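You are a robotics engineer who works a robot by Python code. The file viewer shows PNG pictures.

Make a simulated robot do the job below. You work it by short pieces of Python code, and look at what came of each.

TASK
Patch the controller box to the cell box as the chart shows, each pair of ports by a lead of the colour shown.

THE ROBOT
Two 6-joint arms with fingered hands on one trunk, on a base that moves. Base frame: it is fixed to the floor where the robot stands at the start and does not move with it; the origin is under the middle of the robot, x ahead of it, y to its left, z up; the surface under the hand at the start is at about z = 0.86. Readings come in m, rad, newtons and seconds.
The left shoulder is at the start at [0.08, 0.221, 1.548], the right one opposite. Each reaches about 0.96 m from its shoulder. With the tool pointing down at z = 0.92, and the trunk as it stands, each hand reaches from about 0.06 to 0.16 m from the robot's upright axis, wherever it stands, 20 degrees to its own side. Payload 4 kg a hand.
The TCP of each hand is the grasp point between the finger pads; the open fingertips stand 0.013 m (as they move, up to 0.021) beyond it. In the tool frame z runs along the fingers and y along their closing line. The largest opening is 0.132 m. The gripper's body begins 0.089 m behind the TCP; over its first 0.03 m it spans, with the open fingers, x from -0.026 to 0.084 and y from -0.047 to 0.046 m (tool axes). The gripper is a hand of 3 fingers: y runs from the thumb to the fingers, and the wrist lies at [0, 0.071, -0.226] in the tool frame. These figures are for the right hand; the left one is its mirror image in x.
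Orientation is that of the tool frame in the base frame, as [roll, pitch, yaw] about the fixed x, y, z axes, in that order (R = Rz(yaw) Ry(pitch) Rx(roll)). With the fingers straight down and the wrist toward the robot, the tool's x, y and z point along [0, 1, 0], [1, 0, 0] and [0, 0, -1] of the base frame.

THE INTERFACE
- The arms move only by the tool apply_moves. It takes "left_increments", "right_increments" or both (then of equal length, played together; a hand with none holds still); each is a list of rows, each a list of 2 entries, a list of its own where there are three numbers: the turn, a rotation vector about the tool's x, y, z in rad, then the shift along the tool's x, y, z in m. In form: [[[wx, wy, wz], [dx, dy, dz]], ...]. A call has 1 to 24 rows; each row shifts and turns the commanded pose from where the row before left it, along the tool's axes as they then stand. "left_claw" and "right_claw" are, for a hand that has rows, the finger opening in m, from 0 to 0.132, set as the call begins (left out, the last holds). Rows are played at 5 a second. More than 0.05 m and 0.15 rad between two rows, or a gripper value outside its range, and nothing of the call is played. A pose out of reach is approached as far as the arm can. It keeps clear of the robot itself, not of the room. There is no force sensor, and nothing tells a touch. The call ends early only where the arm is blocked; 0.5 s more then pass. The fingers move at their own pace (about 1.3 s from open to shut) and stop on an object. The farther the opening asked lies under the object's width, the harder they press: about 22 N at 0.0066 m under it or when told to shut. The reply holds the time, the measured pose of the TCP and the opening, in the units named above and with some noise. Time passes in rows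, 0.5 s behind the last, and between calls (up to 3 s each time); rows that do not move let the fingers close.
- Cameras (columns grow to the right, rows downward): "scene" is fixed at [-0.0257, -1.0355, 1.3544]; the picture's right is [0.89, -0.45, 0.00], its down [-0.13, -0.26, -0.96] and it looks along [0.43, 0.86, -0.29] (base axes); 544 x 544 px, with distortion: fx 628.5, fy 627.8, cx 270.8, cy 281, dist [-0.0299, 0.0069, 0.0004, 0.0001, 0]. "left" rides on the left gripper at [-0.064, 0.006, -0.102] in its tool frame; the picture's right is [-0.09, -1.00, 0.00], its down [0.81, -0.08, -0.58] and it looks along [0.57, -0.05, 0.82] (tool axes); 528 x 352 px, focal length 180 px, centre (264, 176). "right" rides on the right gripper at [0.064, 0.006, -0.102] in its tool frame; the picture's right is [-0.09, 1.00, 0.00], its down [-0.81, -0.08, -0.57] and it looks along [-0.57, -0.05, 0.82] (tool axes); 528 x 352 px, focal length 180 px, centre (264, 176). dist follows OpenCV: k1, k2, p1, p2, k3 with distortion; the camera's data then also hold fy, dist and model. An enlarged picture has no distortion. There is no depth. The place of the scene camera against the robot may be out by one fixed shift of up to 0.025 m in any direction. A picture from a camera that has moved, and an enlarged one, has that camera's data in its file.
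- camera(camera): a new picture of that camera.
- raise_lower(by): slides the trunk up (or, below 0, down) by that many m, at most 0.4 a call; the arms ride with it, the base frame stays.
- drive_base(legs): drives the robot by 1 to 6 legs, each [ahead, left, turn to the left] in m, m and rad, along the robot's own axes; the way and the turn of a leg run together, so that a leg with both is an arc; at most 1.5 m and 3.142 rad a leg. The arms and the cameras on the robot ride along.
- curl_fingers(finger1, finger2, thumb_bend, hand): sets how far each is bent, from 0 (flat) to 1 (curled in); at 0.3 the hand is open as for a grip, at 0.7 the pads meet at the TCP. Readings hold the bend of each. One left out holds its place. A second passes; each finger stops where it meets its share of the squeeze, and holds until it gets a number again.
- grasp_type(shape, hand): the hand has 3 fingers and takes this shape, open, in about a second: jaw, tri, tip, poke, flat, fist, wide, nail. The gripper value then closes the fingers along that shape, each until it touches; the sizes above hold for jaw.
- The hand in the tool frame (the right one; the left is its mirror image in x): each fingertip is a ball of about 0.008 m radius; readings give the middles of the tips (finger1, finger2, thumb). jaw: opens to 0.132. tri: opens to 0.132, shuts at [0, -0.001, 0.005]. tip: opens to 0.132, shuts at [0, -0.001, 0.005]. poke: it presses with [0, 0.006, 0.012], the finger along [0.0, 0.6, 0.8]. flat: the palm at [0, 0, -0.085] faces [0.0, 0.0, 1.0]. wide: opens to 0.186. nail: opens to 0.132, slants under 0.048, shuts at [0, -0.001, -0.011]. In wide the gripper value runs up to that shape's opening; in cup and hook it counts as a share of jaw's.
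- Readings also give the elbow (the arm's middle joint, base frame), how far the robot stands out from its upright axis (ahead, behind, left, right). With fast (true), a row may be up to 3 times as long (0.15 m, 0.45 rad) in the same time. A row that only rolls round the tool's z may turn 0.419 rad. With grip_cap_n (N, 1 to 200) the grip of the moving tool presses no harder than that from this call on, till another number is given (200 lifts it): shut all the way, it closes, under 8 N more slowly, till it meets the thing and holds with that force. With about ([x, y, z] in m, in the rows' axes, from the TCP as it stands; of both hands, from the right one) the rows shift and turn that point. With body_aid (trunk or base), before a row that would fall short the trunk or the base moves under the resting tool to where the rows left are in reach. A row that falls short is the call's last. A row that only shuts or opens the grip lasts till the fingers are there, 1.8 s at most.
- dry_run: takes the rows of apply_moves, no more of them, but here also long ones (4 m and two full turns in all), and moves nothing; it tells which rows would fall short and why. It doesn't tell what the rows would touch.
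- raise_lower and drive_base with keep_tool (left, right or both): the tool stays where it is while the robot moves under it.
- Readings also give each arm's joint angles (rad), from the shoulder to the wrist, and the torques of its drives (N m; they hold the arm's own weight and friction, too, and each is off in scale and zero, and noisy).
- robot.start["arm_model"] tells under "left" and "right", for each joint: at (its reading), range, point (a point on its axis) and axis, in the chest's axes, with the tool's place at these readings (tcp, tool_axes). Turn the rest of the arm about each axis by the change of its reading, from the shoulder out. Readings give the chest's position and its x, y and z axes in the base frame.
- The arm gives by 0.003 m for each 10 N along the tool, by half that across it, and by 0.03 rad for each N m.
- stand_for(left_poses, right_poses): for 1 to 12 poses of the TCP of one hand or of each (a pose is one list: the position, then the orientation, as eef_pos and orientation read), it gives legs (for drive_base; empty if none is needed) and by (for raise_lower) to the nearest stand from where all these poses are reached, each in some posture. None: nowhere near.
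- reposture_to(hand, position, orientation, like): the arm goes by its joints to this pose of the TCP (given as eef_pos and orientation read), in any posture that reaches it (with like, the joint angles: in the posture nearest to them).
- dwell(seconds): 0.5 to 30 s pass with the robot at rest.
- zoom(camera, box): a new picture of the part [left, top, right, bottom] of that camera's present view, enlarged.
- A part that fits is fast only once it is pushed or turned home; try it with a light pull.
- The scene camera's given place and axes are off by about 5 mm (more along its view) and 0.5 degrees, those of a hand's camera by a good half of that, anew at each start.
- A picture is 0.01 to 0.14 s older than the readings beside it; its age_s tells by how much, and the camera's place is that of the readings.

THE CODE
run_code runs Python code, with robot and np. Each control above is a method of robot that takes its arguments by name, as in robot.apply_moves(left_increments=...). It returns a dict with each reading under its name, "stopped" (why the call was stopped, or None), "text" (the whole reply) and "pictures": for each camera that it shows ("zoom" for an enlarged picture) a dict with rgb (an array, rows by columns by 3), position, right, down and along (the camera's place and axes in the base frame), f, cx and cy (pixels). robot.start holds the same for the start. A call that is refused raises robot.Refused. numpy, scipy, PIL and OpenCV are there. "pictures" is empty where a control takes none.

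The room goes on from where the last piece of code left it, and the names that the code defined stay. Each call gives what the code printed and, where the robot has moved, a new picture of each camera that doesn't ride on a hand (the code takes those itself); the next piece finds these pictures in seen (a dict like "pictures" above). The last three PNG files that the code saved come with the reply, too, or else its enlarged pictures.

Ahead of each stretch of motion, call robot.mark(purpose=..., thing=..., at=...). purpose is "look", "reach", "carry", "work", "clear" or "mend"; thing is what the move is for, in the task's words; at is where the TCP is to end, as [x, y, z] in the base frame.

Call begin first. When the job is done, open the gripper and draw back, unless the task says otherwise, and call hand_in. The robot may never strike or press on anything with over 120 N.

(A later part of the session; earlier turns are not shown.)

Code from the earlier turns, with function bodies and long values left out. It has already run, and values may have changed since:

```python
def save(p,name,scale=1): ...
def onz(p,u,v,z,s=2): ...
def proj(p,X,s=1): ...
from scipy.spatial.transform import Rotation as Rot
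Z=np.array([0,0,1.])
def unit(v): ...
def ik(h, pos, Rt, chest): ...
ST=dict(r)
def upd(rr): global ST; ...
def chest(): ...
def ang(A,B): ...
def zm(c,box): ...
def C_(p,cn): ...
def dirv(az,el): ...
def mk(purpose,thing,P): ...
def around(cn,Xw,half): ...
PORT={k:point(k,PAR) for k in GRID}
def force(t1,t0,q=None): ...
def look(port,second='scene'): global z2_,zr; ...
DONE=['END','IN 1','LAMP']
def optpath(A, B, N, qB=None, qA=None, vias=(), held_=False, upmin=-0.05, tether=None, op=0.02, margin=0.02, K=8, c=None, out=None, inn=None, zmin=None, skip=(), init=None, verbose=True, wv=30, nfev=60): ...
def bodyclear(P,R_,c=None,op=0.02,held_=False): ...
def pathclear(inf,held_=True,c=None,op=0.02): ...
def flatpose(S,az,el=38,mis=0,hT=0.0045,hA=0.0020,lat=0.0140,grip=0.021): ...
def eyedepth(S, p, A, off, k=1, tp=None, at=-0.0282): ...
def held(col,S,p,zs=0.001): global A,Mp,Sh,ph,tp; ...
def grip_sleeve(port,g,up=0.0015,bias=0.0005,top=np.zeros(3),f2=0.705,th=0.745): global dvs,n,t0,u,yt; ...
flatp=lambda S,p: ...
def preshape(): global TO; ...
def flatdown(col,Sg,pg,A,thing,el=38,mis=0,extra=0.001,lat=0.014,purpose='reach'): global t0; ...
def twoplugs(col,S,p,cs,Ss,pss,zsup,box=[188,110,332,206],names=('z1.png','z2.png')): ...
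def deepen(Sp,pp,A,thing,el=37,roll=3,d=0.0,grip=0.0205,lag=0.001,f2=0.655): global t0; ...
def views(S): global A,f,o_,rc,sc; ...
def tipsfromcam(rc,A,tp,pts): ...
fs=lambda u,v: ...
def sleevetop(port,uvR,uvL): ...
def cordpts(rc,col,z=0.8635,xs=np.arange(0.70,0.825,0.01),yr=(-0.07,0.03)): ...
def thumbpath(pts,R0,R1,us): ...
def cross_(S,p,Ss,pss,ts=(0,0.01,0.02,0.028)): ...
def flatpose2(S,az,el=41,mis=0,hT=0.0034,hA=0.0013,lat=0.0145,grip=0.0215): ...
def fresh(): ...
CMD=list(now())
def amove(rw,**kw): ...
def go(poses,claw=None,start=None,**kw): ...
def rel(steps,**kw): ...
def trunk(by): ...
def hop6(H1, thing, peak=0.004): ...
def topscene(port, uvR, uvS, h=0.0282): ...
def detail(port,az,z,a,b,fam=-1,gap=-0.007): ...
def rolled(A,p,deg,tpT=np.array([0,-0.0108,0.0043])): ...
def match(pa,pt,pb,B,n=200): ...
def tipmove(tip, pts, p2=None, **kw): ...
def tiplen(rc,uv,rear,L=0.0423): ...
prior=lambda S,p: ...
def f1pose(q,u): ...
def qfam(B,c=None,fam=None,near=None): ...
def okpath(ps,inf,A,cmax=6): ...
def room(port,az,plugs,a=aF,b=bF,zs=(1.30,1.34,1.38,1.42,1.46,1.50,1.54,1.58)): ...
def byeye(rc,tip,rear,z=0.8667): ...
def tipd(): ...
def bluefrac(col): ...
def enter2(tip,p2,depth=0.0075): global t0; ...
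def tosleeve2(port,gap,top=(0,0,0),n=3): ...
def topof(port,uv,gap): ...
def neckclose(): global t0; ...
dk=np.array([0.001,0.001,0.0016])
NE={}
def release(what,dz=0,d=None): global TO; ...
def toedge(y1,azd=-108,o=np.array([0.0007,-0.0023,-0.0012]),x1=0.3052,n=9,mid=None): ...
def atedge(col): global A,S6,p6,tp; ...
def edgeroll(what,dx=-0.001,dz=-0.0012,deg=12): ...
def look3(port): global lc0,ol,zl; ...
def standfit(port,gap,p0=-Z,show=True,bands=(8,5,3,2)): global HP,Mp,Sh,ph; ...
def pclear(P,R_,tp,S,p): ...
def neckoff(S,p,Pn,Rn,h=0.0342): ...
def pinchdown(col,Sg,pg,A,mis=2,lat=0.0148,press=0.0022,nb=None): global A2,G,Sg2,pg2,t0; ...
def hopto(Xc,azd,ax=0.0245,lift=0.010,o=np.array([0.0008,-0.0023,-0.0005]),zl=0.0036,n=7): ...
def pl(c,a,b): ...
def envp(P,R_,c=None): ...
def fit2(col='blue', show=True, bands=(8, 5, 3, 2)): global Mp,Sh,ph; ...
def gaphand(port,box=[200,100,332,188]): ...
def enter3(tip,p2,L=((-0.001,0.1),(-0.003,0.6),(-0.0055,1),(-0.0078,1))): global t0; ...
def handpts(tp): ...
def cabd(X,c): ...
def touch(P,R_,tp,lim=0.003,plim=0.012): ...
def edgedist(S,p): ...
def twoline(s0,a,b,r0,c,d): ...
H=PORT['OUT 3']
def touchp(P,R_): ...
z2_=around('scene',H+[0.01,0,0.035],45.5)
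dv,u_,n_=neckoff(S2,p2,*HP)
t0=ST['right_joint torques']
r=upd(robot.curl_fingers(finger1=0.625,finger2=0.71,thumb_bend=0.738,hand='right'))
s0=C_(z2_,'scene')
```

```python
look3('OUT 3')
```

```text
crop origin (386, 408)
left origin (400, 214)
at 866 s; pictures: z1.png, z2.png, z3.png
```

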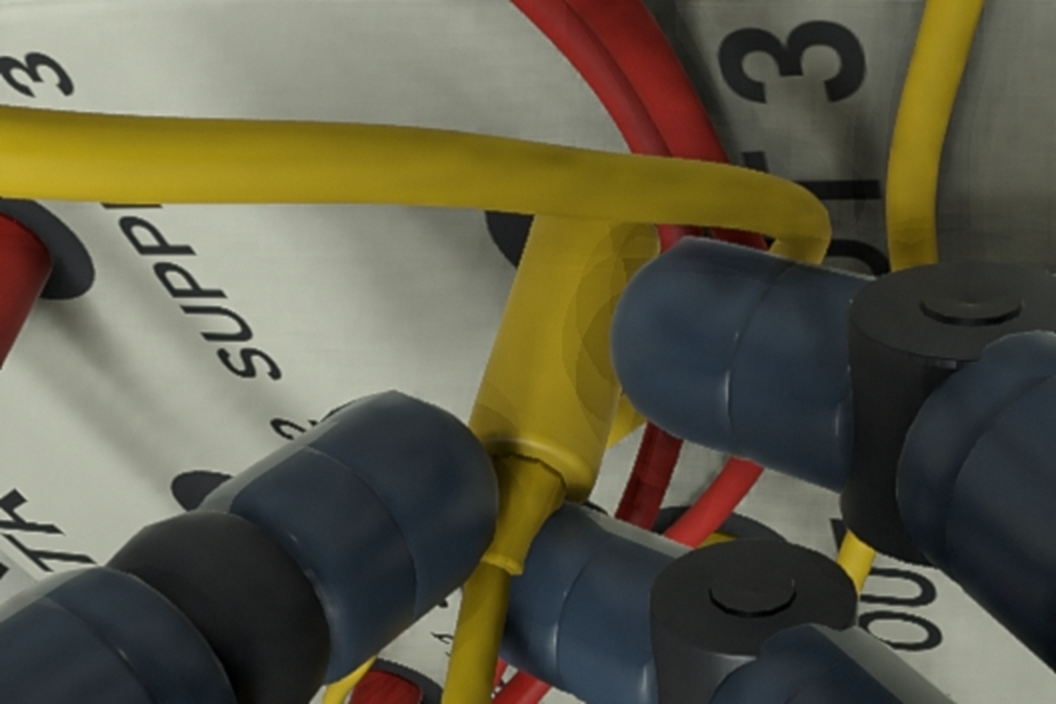

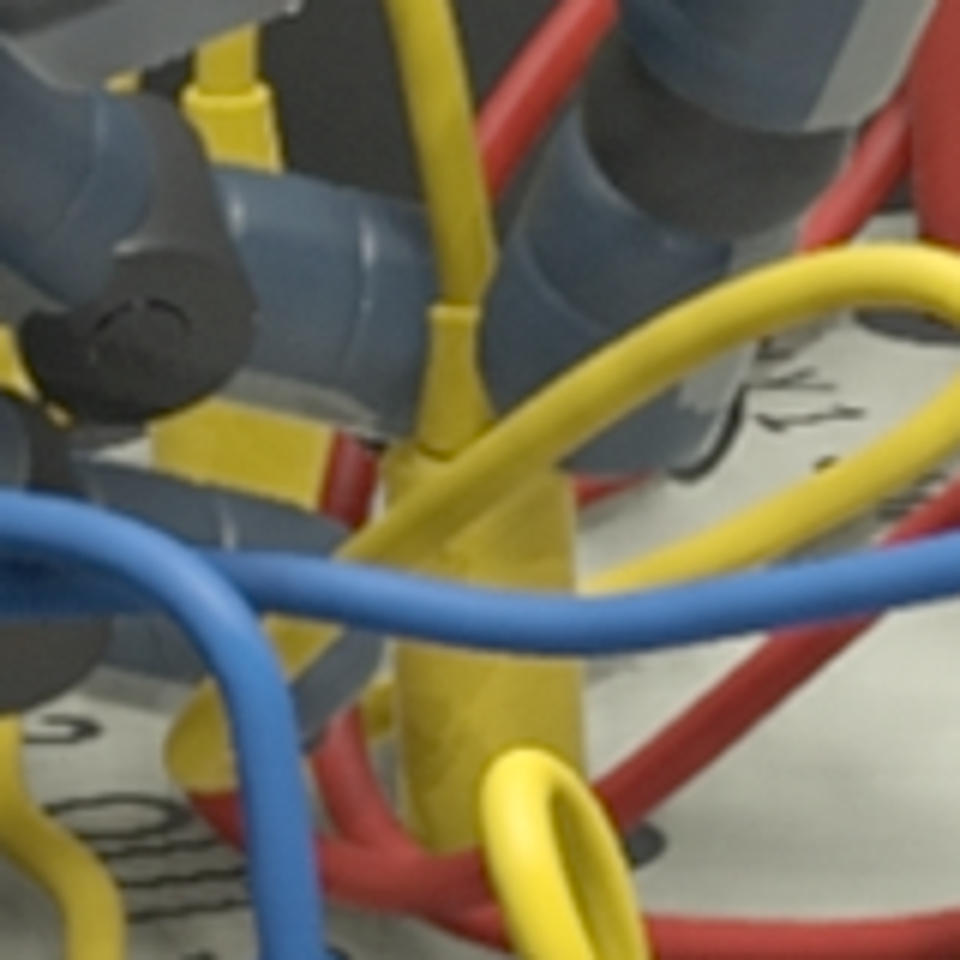

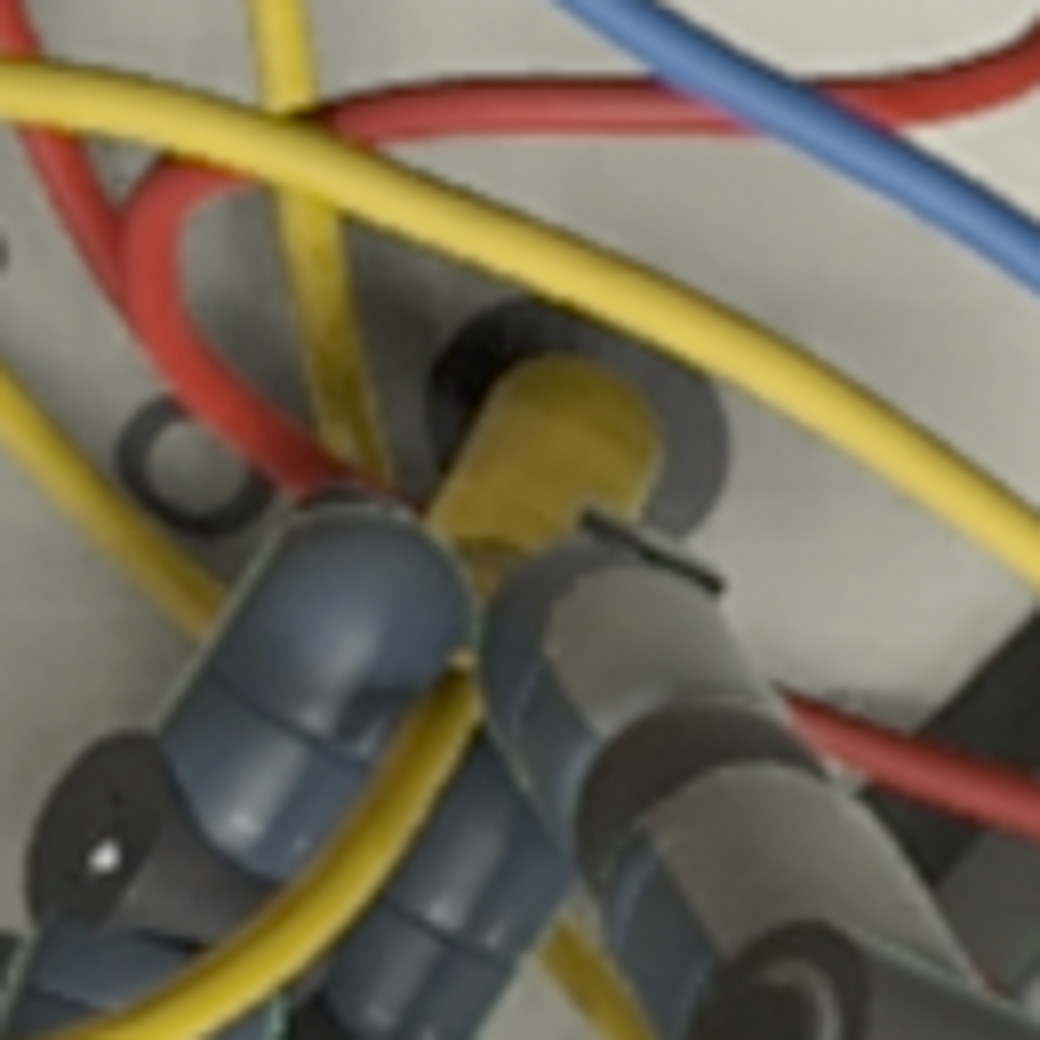

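```python
rel([Z*0.002,Z*0.0015]);print(force(ST['right_joint torques'],t0),tipd())
```

```text
t 867.5 None moved [1.6709 1.5267 2.7445] asked [0.  0.  3.5] to CMD [ 0.2 -2.2 -1.8] [[0.0126, 0.0212, 0.0053], [-0.0121, 0.0107, 0.004], [0.0, -0.003, 0.0015]] [0.62, 0.68, 0.72]
[-2.8755 -0.9688  1.6935] 18.44857718091019
at 867 s; pictures: scene, 3653_zoom.png, 3655_zoom.png, 3656_zoom.png
```

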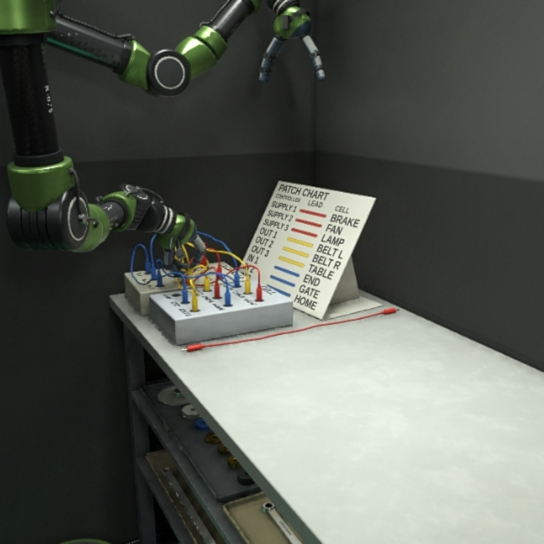

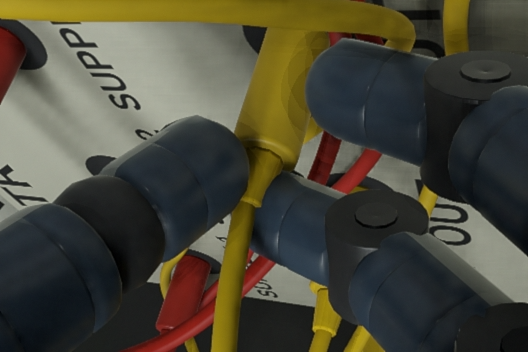

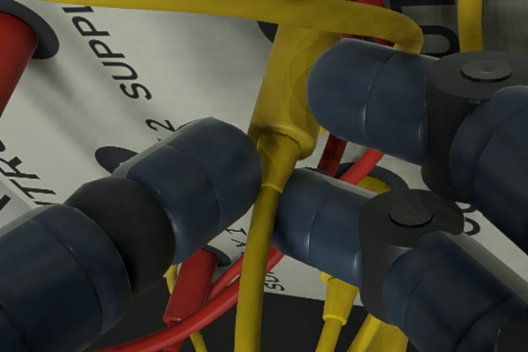

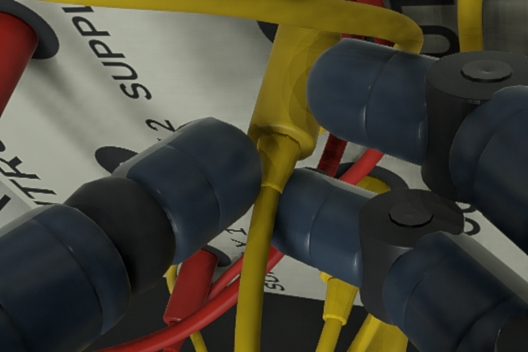

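```python
look('OUT 3');save(around('scene',H+[0.0,-0.06,0.06],90),'z3.png',2)
```

```text
crop origin (386, 408)
at 867 s; pictures: z1.png, z2.png, z3.png
```

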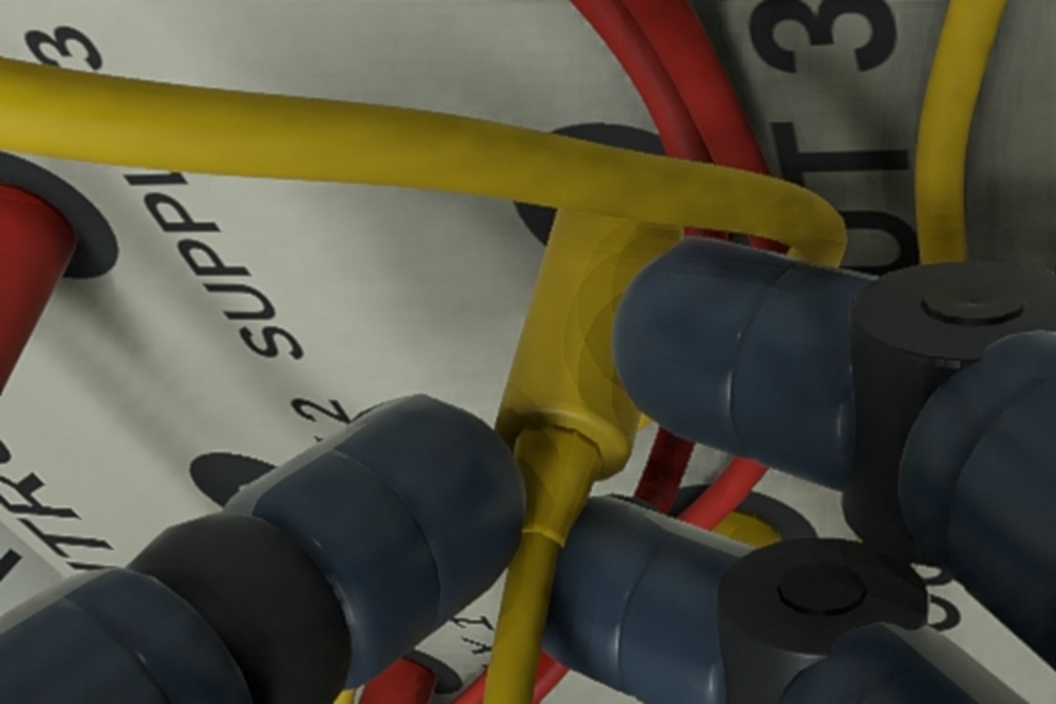

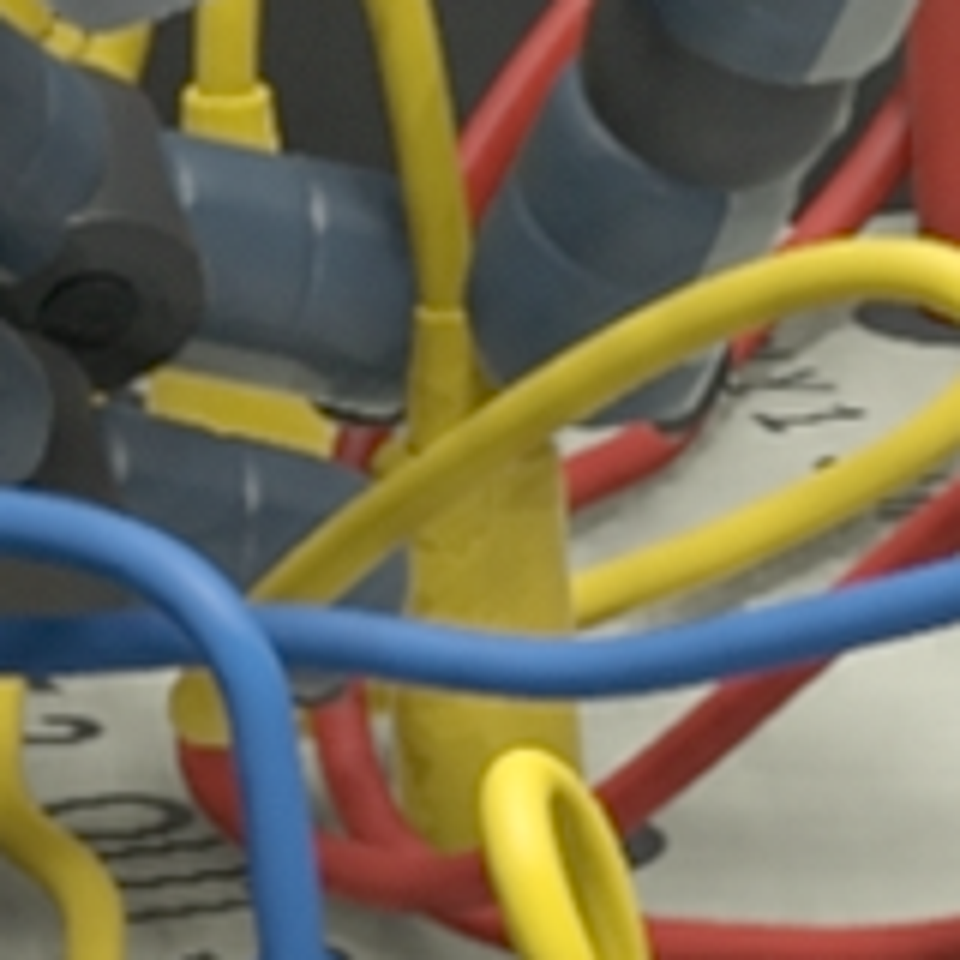

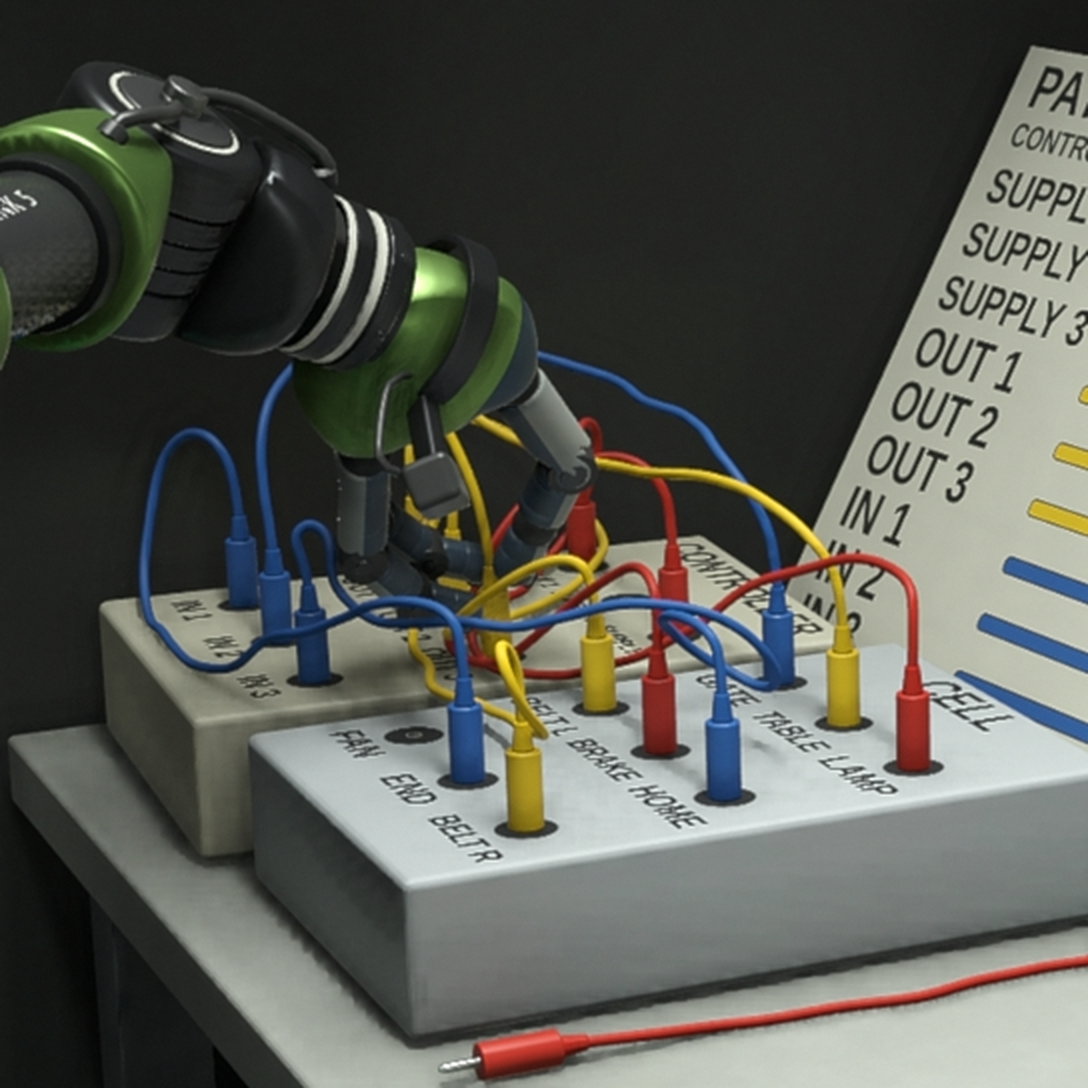

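```python
DONE.append('OUT 3'); print(DONE, dk, NE['r0'])
zs_=around('scene',np.array([0.375,0.066,0.867]),45.5);scn=C_(zs_,'scene');save(zs_,'z1.png',2)
save(around('scene',np.array([0.62,0.08,0.88]),150),'z2.png',2)
```

```text
['END', 'IN 1', 'LAMP', 'SUPPLY 3', 'BELT L', 'OUT 1', 'BELT R', 'OUT 2', 'BRAKE', 'SUPPLY 1', 'HOME', 'IN 3', 'GATE', 'IN 2', 'TABLE', 'OUT 3'] [0.001  0.001  0.0016] (array([0.3537, 0.066 , 0.8666]), np.float64(-3.1339676350800287))
at 867 s; pictures: z1.png, z2.png
```

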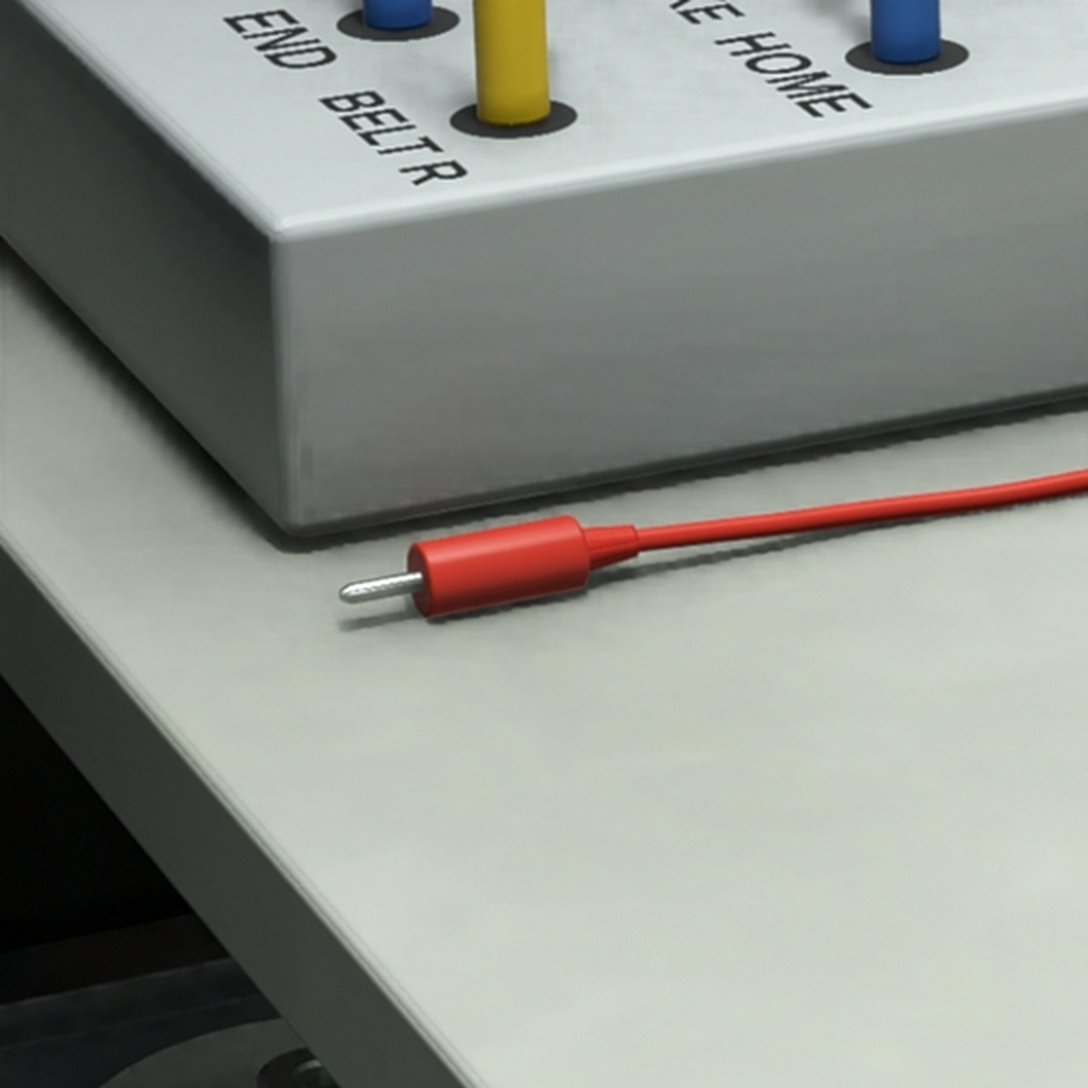

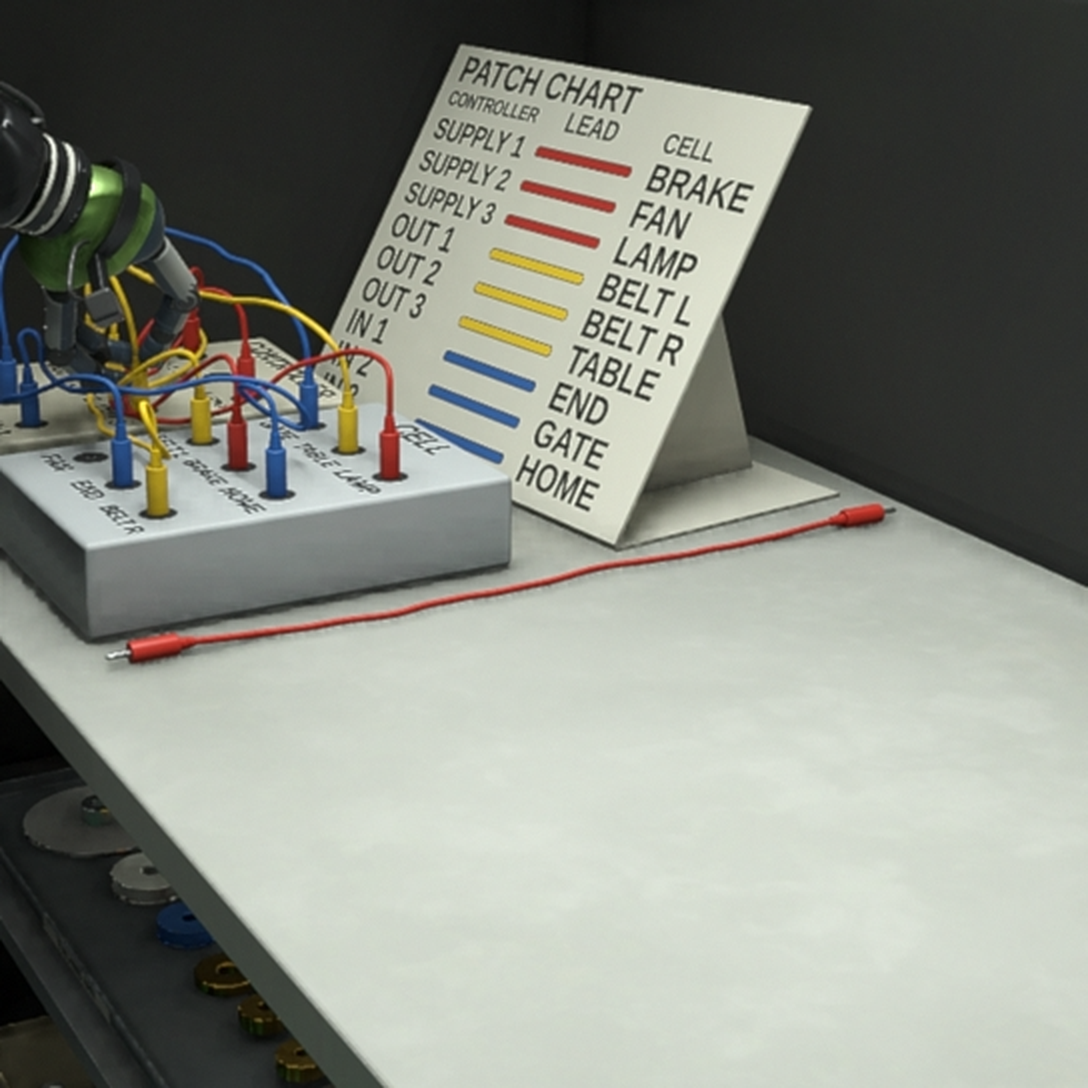

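```python
S_,p_,L=byeye(scn,(340,595),(637,540),0.865);Sn=S_+dk;azn=np.arctan2(p_[1],p_[0]);print(Sn,np.degrees(azn),L);NE['r0']=(Sn,azn)
print('top corner',onz(scn,280,232,0.9166)+dk,onz(scn,1080,108,0.9166)+dk,'BELT R',onz(scn,514,119,0.9166)+dk,PORT['BELT R'],'HOME',onz(scn,907,56,0.9166)+dk,PORT['HOME'])
def boxd(X,lo=np.array([0.338,0.100,0.86]),hi=np.array([0.612,0.285,0.9182])): return np.linalg.norm(np.maximum(np.maximum(lo-X,X-hi),0),axis=-1)
def plugd(X,S,az):
    p=dirv(az,0);pts=X-S;ax=-pts@p;rad=np.linalg.norm(pts+np.outer(ax,p),axis=1)
    return np.min([np.hypot(np.maximum(rad-rr,0),np.maximum(np.maximum(a0-ax,ax-a1),0)) for a0,a1,rr in[(-0.014,0,0.0017),(0,0.0282,0.006),(0.0282,0.038,0.0036),(0.038,0.2,0.002)]],0)
pn=dirv(azn,0);Rf=flatpose(Sn,np.radians(-165),41,0,hT=0.0036,hA=0.0022)[1];res=[]
for y2,y1,yT in[(0.021,0.021,-0.0107),(0.021,0.021,-0.021),(0.035,0.035,-0.035),(0.05,0.05,-0.05),(0.066,0.066,-0.066),(0.05,0.021,-0.0107),(0.066,0.021,-0.0107),(0.035,0.010,-0.0107),(0.021,0.010,-0.021)]:
    tq=np.array([[0.012,y1,0.005],[-0.012,y2,0.005],[0,yT,0.0043]]);L,Lr,nm=handpts(tq);best=[]
    for az in range(130,200,5):
        for el in(35,41,48,55,62):
            R0=flatpose(Sn,np.radians(az),el,0,hT=0.0036,hA=0.0022)[1]
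            for ro in range(-8,20,2):
                R_=Rot.from_rotvec(dirv(np.radians(az),0)*np.radians(ro)).as_matrix()@R0
                for ax in(0.022,):
                    X2=np.r_[(Sn-pn*ax)[:2],0.8606+0.0092]+[0,0.0162,0];P=X2-R_@tq[1];X=P+L@R_.T
                    ct=(X[:,2]-Lr-0.8606);ct[18]=1;cb=(boxd(X)-Lr).min();cp=plugd(X,Sn,azn)-Lr;cp[18:20]=1
                    if ct.min()<0.0005 or cp.min()<0.002: continue
                    best.append((min(cb,0.005)-0.004*ang(R_,Rf),round(cb*1e3,1),az,el,ro,int(np.degrees(ang(R_,Rf))),P,R_))
    best.sort(key=lambda r:-r[0]);print((y2,y1,yT),nm[18],[b[1:6] for b in best[:3]],bodyclear(*best[0][6:]) if best else '');res.append(best[:3])
```

```text
[0.3536 0.0658 0.8666] -179.91306832975224 0.05211620665274961
top corner [0.3432 0.1005 0.9182] [0.4882 0.0977 0.9182] BELT R [0.3981 0.1375 0.9182] [0.3958 0.1331 0.9182] HOME [0.4726 0.1381 0.9182] [0.4697 0.1331 0.9182]
(0.021, 0.021, -0.0107) f2.0 [(np.float64(-7.1), 155, 35, 8, 41), (np.float64(-7.0), 150, 35, 14, 48), (np.float64(-7.9), 160, 35, 4, 36)] ([-0.25, 0.57, 0.0, 0.4, -0.28, -1.89, -1.61], 0.12, {'table': 0, 'cell': 1, 'plugs': 6, 'cables': 23})
(0.021, 0.021, -0.021) f2.0 [(np.float64(-2.3), 145, 35, 8, 51), (np.float64(-2.2), 140, 35, 8, 56), (np.float64(-2.0), 135, 35, 8, 61)] ([-0.19, 0.48, 0.0, 0.55, -0.19, -1.98, -1.53], 0.02, {'table': 0, 'cell': 7, 'plugs': 32})
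(0.035, 0.035, -0.035) f2.0 [(np.float64(-2.9), 150, 35, 14, 48), (np.float64(-2.8), 145, 35, 14, 53), (np.float64(-2.6), 140, 35, 14, 57)] out of reach
(0.05, 0.05, -0.05) f2.0 [(np.float64(-1.6), 155, 35, 16, 44), (np.float64(-1.5), 150, 35, 16, 49), (np.float64(-2.1), 155, 41, 14, 42)] out of reach
(0.066, 0.066, -0.066) f2.0 [(np.float64(-0.0), 155, 35, 18, 45), (np.float64(-0.2), 155, 41, 16, 42), (np.float64(-0.5), 160, 35, 18, 40)] out of reach
(0.05, 0.021, -0.0107) f2.0 [(np.float64(5.0), 130, 35, 12, 67), (np.float64(4.8), 130, 35, 14, 67), (np.float64(4.6), 130, 35, 16, 68)] ([-0.06, 0.35, 0.0, 0.73, -0.1, -2.11, -1.39], -0.1, {'table': -3, 'cell': 31})
(0.066, 0.021, -0.0107) f2.0 [(np.float64(5.6), 135, 35, 14, 62), (np.float64(5.4), 135, 35, 16, 63), (np.float64(5.2), 135, 35, 18, 63)] ([-0.07, 0.39, 0.0, 0.66, -0.19, -2.09, -1.46], -0.08, {'table': -4})
(0.035, 0.01, -0.0107) f2.0 [(np.float64(3.3), 130, 35, 10, 66), (np.float64(3.1), 130, 35, 12, 67), (np.float64(2.9), 130, 35, 14, 67)] ([-0.08, 0.36, 0.0, 0.73, -0.06, -2.09, -1.38], -0.08, {'table': -2, 'cell': 20})
(0.021, 0.01, -0.021) f2.0 [(np.float64(1.8), 130, 35, 8, 66), (np.float64(1.6), 130, 35, 10, 66), (np.float64(1.4), 130, 35, 12, 67)] ([-0.1, 0.37, 0.0, 0.75, -0.03, -2.08, -1.37], -0.07, {'table': 0, 'cell': 9, 'plugs': 38})
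at 867 s; pictures: none, as the robot has not moved
```

```python
Rs=Rot.random(60000,random_state=2).as_matrix();Rs=Rs[Rs[:,2,2]<-0.6];Rc=CMD[1];Rf=flatpose(Sn,np.radians(-160),41,0,hT=0.0036,hA=0.0022)[1];print(np.degrees(ang(Rc,Rf)));out={}
XT=np.r_[(Sn-pn*0.020)[:2],0.8606+0.0105]+[0,0.0168,0]
for yf,yT in[(0.021,-0.021),(0.035,-0.035),(0.05,-0.05)]:
    tq=np.array([[0.012,yf,0.005],[-0.012,yf,0.005],[0,yT,0.0043]]);L,Lr,nm=handpts(tq);iT=nm.index('t.0');best=[]
    for R_ in Rs:
        P=XT-R_@tq[2];X=P+L@R_.T;ct=X[:,2]-Lr-0.8606;ct[iT]=1
        if ct[:36].min()<0.005 or ct.min()<0.0025: continue
        cp=plugd(X,Sn,azn)-Lr;cp[iT:iT+2]+=0.002
        if cp.min()<0.003: continue
        cb=(boxd(X)-Lr).min();a=ang(Rc,R_)+ang(R_,Rf)
        best.append((min(cb,0.0075)-0.004*a,round(cb*1e3,1),int(np.degrees(ang(Rc,R_))),int(np.degrees(ang(R_,Rf))),P,R_))
    best.sort(key=lambda r:-r[0]);k=0;out[yf]=[]
    for b in best[:60]:
        s=[x for x in ik('right',b[4],b[5],chest()) if x[0][5]<0 and x[0][6]<0 and x[1]>0.12]
        if s and k<4: k+=1;out[yf].append(b);print(yf,b[1:4],'z',np.round(b[5][:,2],2),'y',np.round(b[5][:,1],2),bodyclear(b[4],b[5],op=2*yf-0.016))
```

```text
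87.53765144620172
0.021 (np.float64(3.0), 46, 62) z [-0.27  0.07 -0.96] y [-0.96 -0.1   0.26] ([-0.37, -0.24, 0.0, 1.77, -0.05, -1.09, -2.81], 0.19, {'table': 3, 'cell': 2, 'plugs': 13, 'cables': 18})
0.021 (np.float64(3.1), 46, 63) z [-0.26  0.05 -0.96] y [-0.96 -0.13  0.25] ([-0.38, -0.25, 0.0, 1.78, -0.05, -1.08, -2.83], 0.17, {'table': 3, 'cell': 3, 'plugs': 11, 'cables': 16})
0.021 (np.float64(2.9), 42, 65) z [-0.23  0.13 -0.96] y [-0.97 -0.1   0.22] ([-0.34, -0.28, 0.0, 1.79, -0.0, -1.02, -2.82], 0.18, {'table': 3, 'cell': 1, 'plugs': 21, 'cables': 24})
0.021 (np.float64(2.4), 50, 61) z [-0.33  0.03 -0.94] y [-0.94 -0.13  0.32] ([-0.37, -0.2, 0.0, 1.74, -0.03, -1.16, -2.85], 0.15, {'table': 3, 'cell': 2, 'plugs': 10, 'cables': 14})
0.035 (np.float64(8.4), 38, 59) z [-0.15  0.07 -0.99] y [-0.99  0.05  0.15] ([-0.49, -0.33, 0.0, 1.84, -0.28, -1.02, -2.47], 0.53, {'table': 3, 'cell': 8, 'plugs': 18, 'cables': 23})
0.035 (np.float64(8.4), 33, 66) z [-0.1   0.18 -0.98] y [-1.   -0.01  0.1 ] ([-0.4, -0.39, 0.0, 1.86, -0.12, -0.85, -2.62], 0.38, {'table': 3, 'cell': 9, 'plugs': 33, 'cables': 37})
0.035 (np.float64(8.4), 34, 66) z [-0.14  0.21 -0.97] y [-0.99  0.01  0.15] ([-0.36, -0.37, 0.0, 1.85, -0.06, -0.9, -2.65], 0.35, {'table': 3, 'cell': 9, 'plugs': 34, 'cables': 38})
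0.035 (np.float64(6.8), 45, 45) z [-0.17 -0.11 -0.98] y [-0.95  0.27  0.14] ([-0.67, -0.22, 0.0, 1.74, -0.55, -1.3, -2.17], 0.71, {'table': 3, 'cell': 0, 'plugs': -5, 'cables': -1})
0.05 (np.float64(8.4), 38, 59) z [-0.15  0.07 -0.99] y [-0.99  0.05  0.15] ([-0.52, -0.37, 0.0, 1.87, -0.29, -1.02, -2.44], 0.57, {'table': 3, 'cell': 7, 'plugs': 25, 'cables': 29})
0.05 (np.float64(8.4), 33, 66) z [-0.1   0.18 -0.98] y [-1.   -0.01  0.1 ] ([-0.42, -0.43, 0.0, 1.89, -0.14, -0.85, -2.59], 0.41, {'table': 4, 'cell': 9})
0.05 (np.float64(8.4), 34, 66) z [-0.14  0.21 -0.97] y [-0.99  0.01  0.15] ([-0.38, -0.41, 0.0, 1.89, -0.07, -0.89, -2.62], 0.38, {'table': 4, 'cell': 9})
0.05 (np.float64(7.7), 49, 53) z [-0.34  0.02 -0.94] y [-0.94  0.05  0.34] ([-0.47, -0.24, 0.0, 1.81, -0.18, -1.26, -2.58], 0.42, {'table': 3, 'cell': 5, 'plugs': 10, 'cables': 15})
at 867 s; pictures: none, as the robot has not moved
```

```python
for y in(-0.01,-0.025,-0.04,-0.055):
    for azd in(-165,-155):
        S_=np.array([0.368,y-0.008,0.8667]);print(y,azd,bodyclear(*flatpose(S_,np.radians(azd),41,0,hT=0.0036,hA=0.0022,lat=0.0145,grip=0.0215)))
bH=out[0.035][1];RH=bH[5];tq=np.array([[0.012,0.035,0.005],[-0.012,0.035,0.005],[0,-0.035,0.0043]])
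R_=CMD[1];d_=unit(-R_[:,2]+[0,0,0.35]);print(d_)
for s in(0,0.01,0.02,0.04,0.06): print(s,touch(CMD[0]+d_*s,R_,np.array([[0.012,0.021,0.005],[-0.012,0.021,0.005],[0,-0.021,0.0043]])))
save(around('left',H+[0.01,0.0,0.02],60),'z3.png',2)
```

```text
-0.01 -165 ([-0.31, 0.28, 0.0, 0.96, -0.64, -1.72, -2.24], 0.29, {'table': 0, 'plugs': 19, 'cables': 32})
-0.01 -155 ([-0.38, 0.24, 0.0, 1.02, -0.69, -1.67, -2.33], 0.34, {'table': 0, 'cell': 35, 'plugs': 8, 'cables': 22})
-0.025 -165 ([-0.28, 0.27, 0.0, 0.98, -0.66, -1.71, -2.27], 0.3, {'table': 0, 'plugs': 27})
-0.025 -155 ([-0.35, 0.22, 0.0, 1.04, -0.7, -1.65, -2.36], 0.35, {'table': 0, 'plugs': 13, 'cables': 29})
-0.04 -165 ([-0.25, 0.26, 0.0, 1.0, -0.67, -1.69, -2.29], 0.32, {'table': 0, 'plugs': 37})
-0.04 -155 ([-0.31, 0.21, 0.0, 1.07, -0.71, -1.64, -2.39], 0.37, {'table': 0, 'plugs': 20, 'cables': 38})
-0.055 -165 ([-0.22, 0.24, 0.0, 1.02, -0.68, -1.68, -2.32], 0.33, {'table': 0})
-0.055 -155 ([-0.28, 0.19, 0.0, 1.09, -0.72, -1.62, -2.41], 0.39, {'table': 0, 'plugs': 29})
[-0.3092 -0.2915  0.9052]
0 {'b3': {'f1.2': 0, 'f1.3': 1, 'f2.2': -2, 'f2.3': -2}, 'OUT 3': ('f1.0', 4)}
0.01 {'b3': {'f1.1': 3, 'f1.2': -1, 'f2.2': 0}, 'OUT 3': ('f1.0', 9)}
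0.02 {'b3': {'f1.1': -3, 'f1.2': -1, 'f2.1': 3}}
0.04 {'b3': {'f1.0': -8, 'f1.1': -5}}
0.06 {}
at 867 s; pictures: z3.png
```

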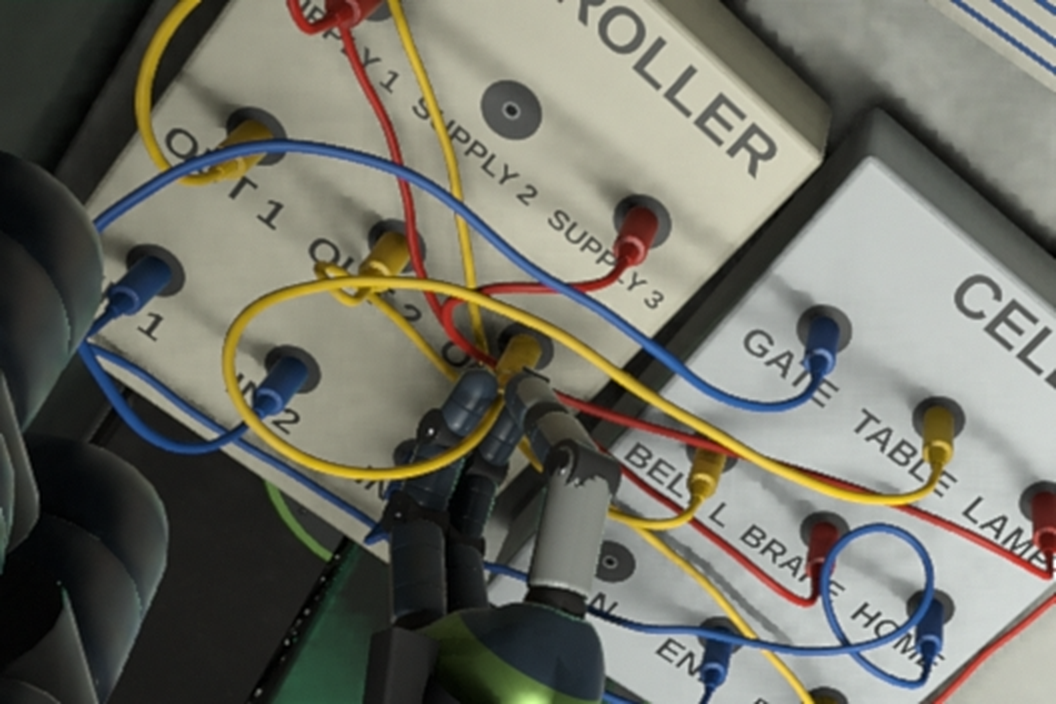

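```python
d_=unit(np.array([-0.27,-0.33,0.9]));mk('clear','plug in OUT 3',CMD[0]+d_*0.062)
rel([d_*0.0005,d_*0.004,d_*0.012,d_*0.02,d_*0.025],right_claw=0.024,grip_cap_n=15)
XT=np.r_[(Sn-pn*0.021)[:2],0.8606+0.0105]+[0,0.019,0];B=(XT+Z*0.028-RH@tq[2],RH);A=tuple(CMD);qB=qfam(B,fam=-1);print(qB)
ps,inf=optpath(A,B,17,wlim=0.2,qlim=0.25,qB=qB,out=(d_,0.02),inn=((0,0.1,-1),0.04),margin=0.04,op=0.054);print(np.round([p+R_@tq[2] for p,R_ in ps],3).tolist());pathclear(inf,False,op=0.054);ok=okpath(ps,inf,A,10)
```

```text
t 869.1 None moved [-18.2536 -21.1114  56.1254] asked [-16.6735 -20.3787  55.5783] to CMD [-1.4 -3.  -1.2] [[0.0118, 0.0196, 0.0049], [-0.0123, 0.0197, 0.0047], [0.0002, -0.0217, 0.0042]] [0.63, 0.63, 0.62]
[-0.4067 -0.4007  0.      1.9469 -0.1199 -0.9317 -2.6228]
{'cost': 0.37, 'pen': {'len': 0.07, 'q': 0.04, 'acc': 0.15, 'qacc': 0.07}, 'clear': {'cell': 0.02, 'plugs': 0.039, 'cables': 0.03}, 'wmax': 0.066, 'vmax': 0.028}
[[0.473, 0.3, 1.033], [0.468, 0.291, 1.046], [0.462, 0.274, 1.052], [0.456, 0.254, 1.056], [0.448, 0.23, 1.058], [0.44, 0.204, 1.058], [0.431, 0.177, 1.054], [0.422, 0.151, 1.048], [0.412, 0.127, 1.04], [0.403, 0.106, 1.029], [0.394, 0.089, 1.016], [0.386, 0.079, 0.998], [0.38, 0.075, 0.977], [0.375, 0.075, 0.956], [0.373, 0.077, 0.935], [0.374, 0.082, 0.912], [0.375, 0.085, 0.899]]
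cell [73, 81, 92, 99, 99, 99, 99, 99, 99, 98, 90, 80, 69, 56, 38, 20, 10, 7]
plugs [23, 29, 41, 53, 60, 53, 45, 46, 51, 47, 41, 40, 39, 40, 44, 44, 39, 38]
cables [3, 13, 30, 44, 50, 46, 47, 53, 57, 54, 48, 46, 44, 42, 44, 46, 40, 39]
right 17 rows; far: [] min margin 0.30 max step 0.08 end q [-0.41 -0.4   0.    1.95 -0.12 -0.93 -2.62]
right clear {'table': (0.033, 16, 2), 'back': (0.438, 0, 2), 'left': (0.18, 0, 1), 'cell': (0.008, 16, 1), 'ctrl': (0.082, 0, 0), 'chart': (0.26, 0, 2)}
every row is in reach
at 869 s; pictures: scene, 3669_zoom.png, 3671_zoom.png, 3672_zoom.png
```

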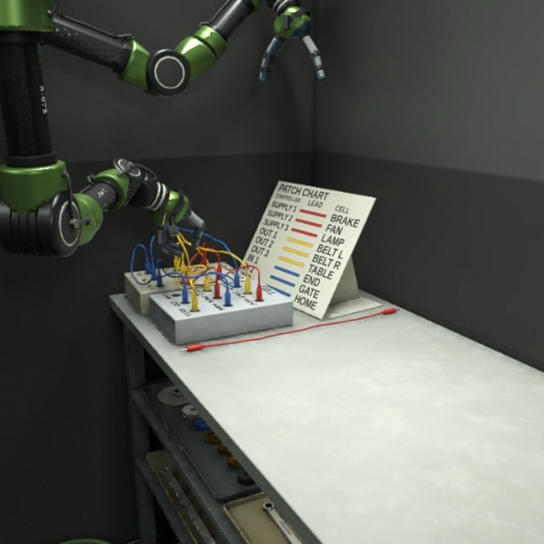

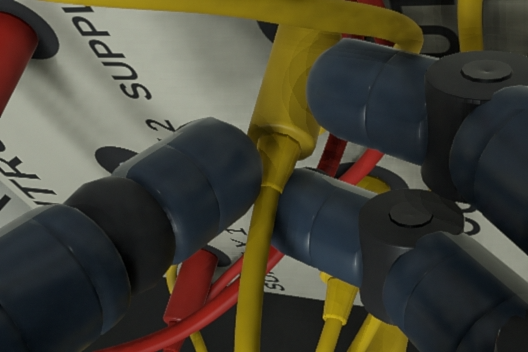

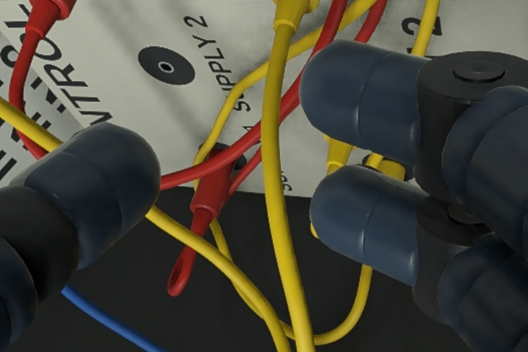

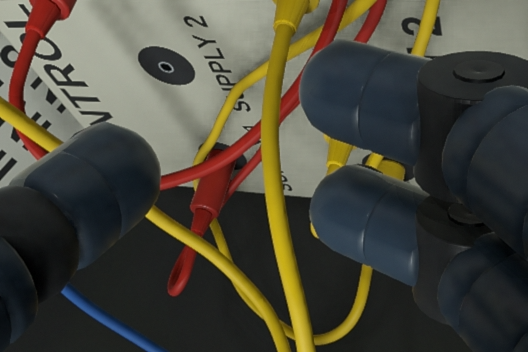

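```python
save(around('scene',H+[0.0,-0.02,0.07],70),'z2.png',2);save(around('left',H+[0.01,0.0,0.02],60),'z3.png',2);save(zm('right',[110,40,420,246]),'z1.png',2)
```

```text
at 869 s; pictures: z2.png, z3.png, z1.png
```

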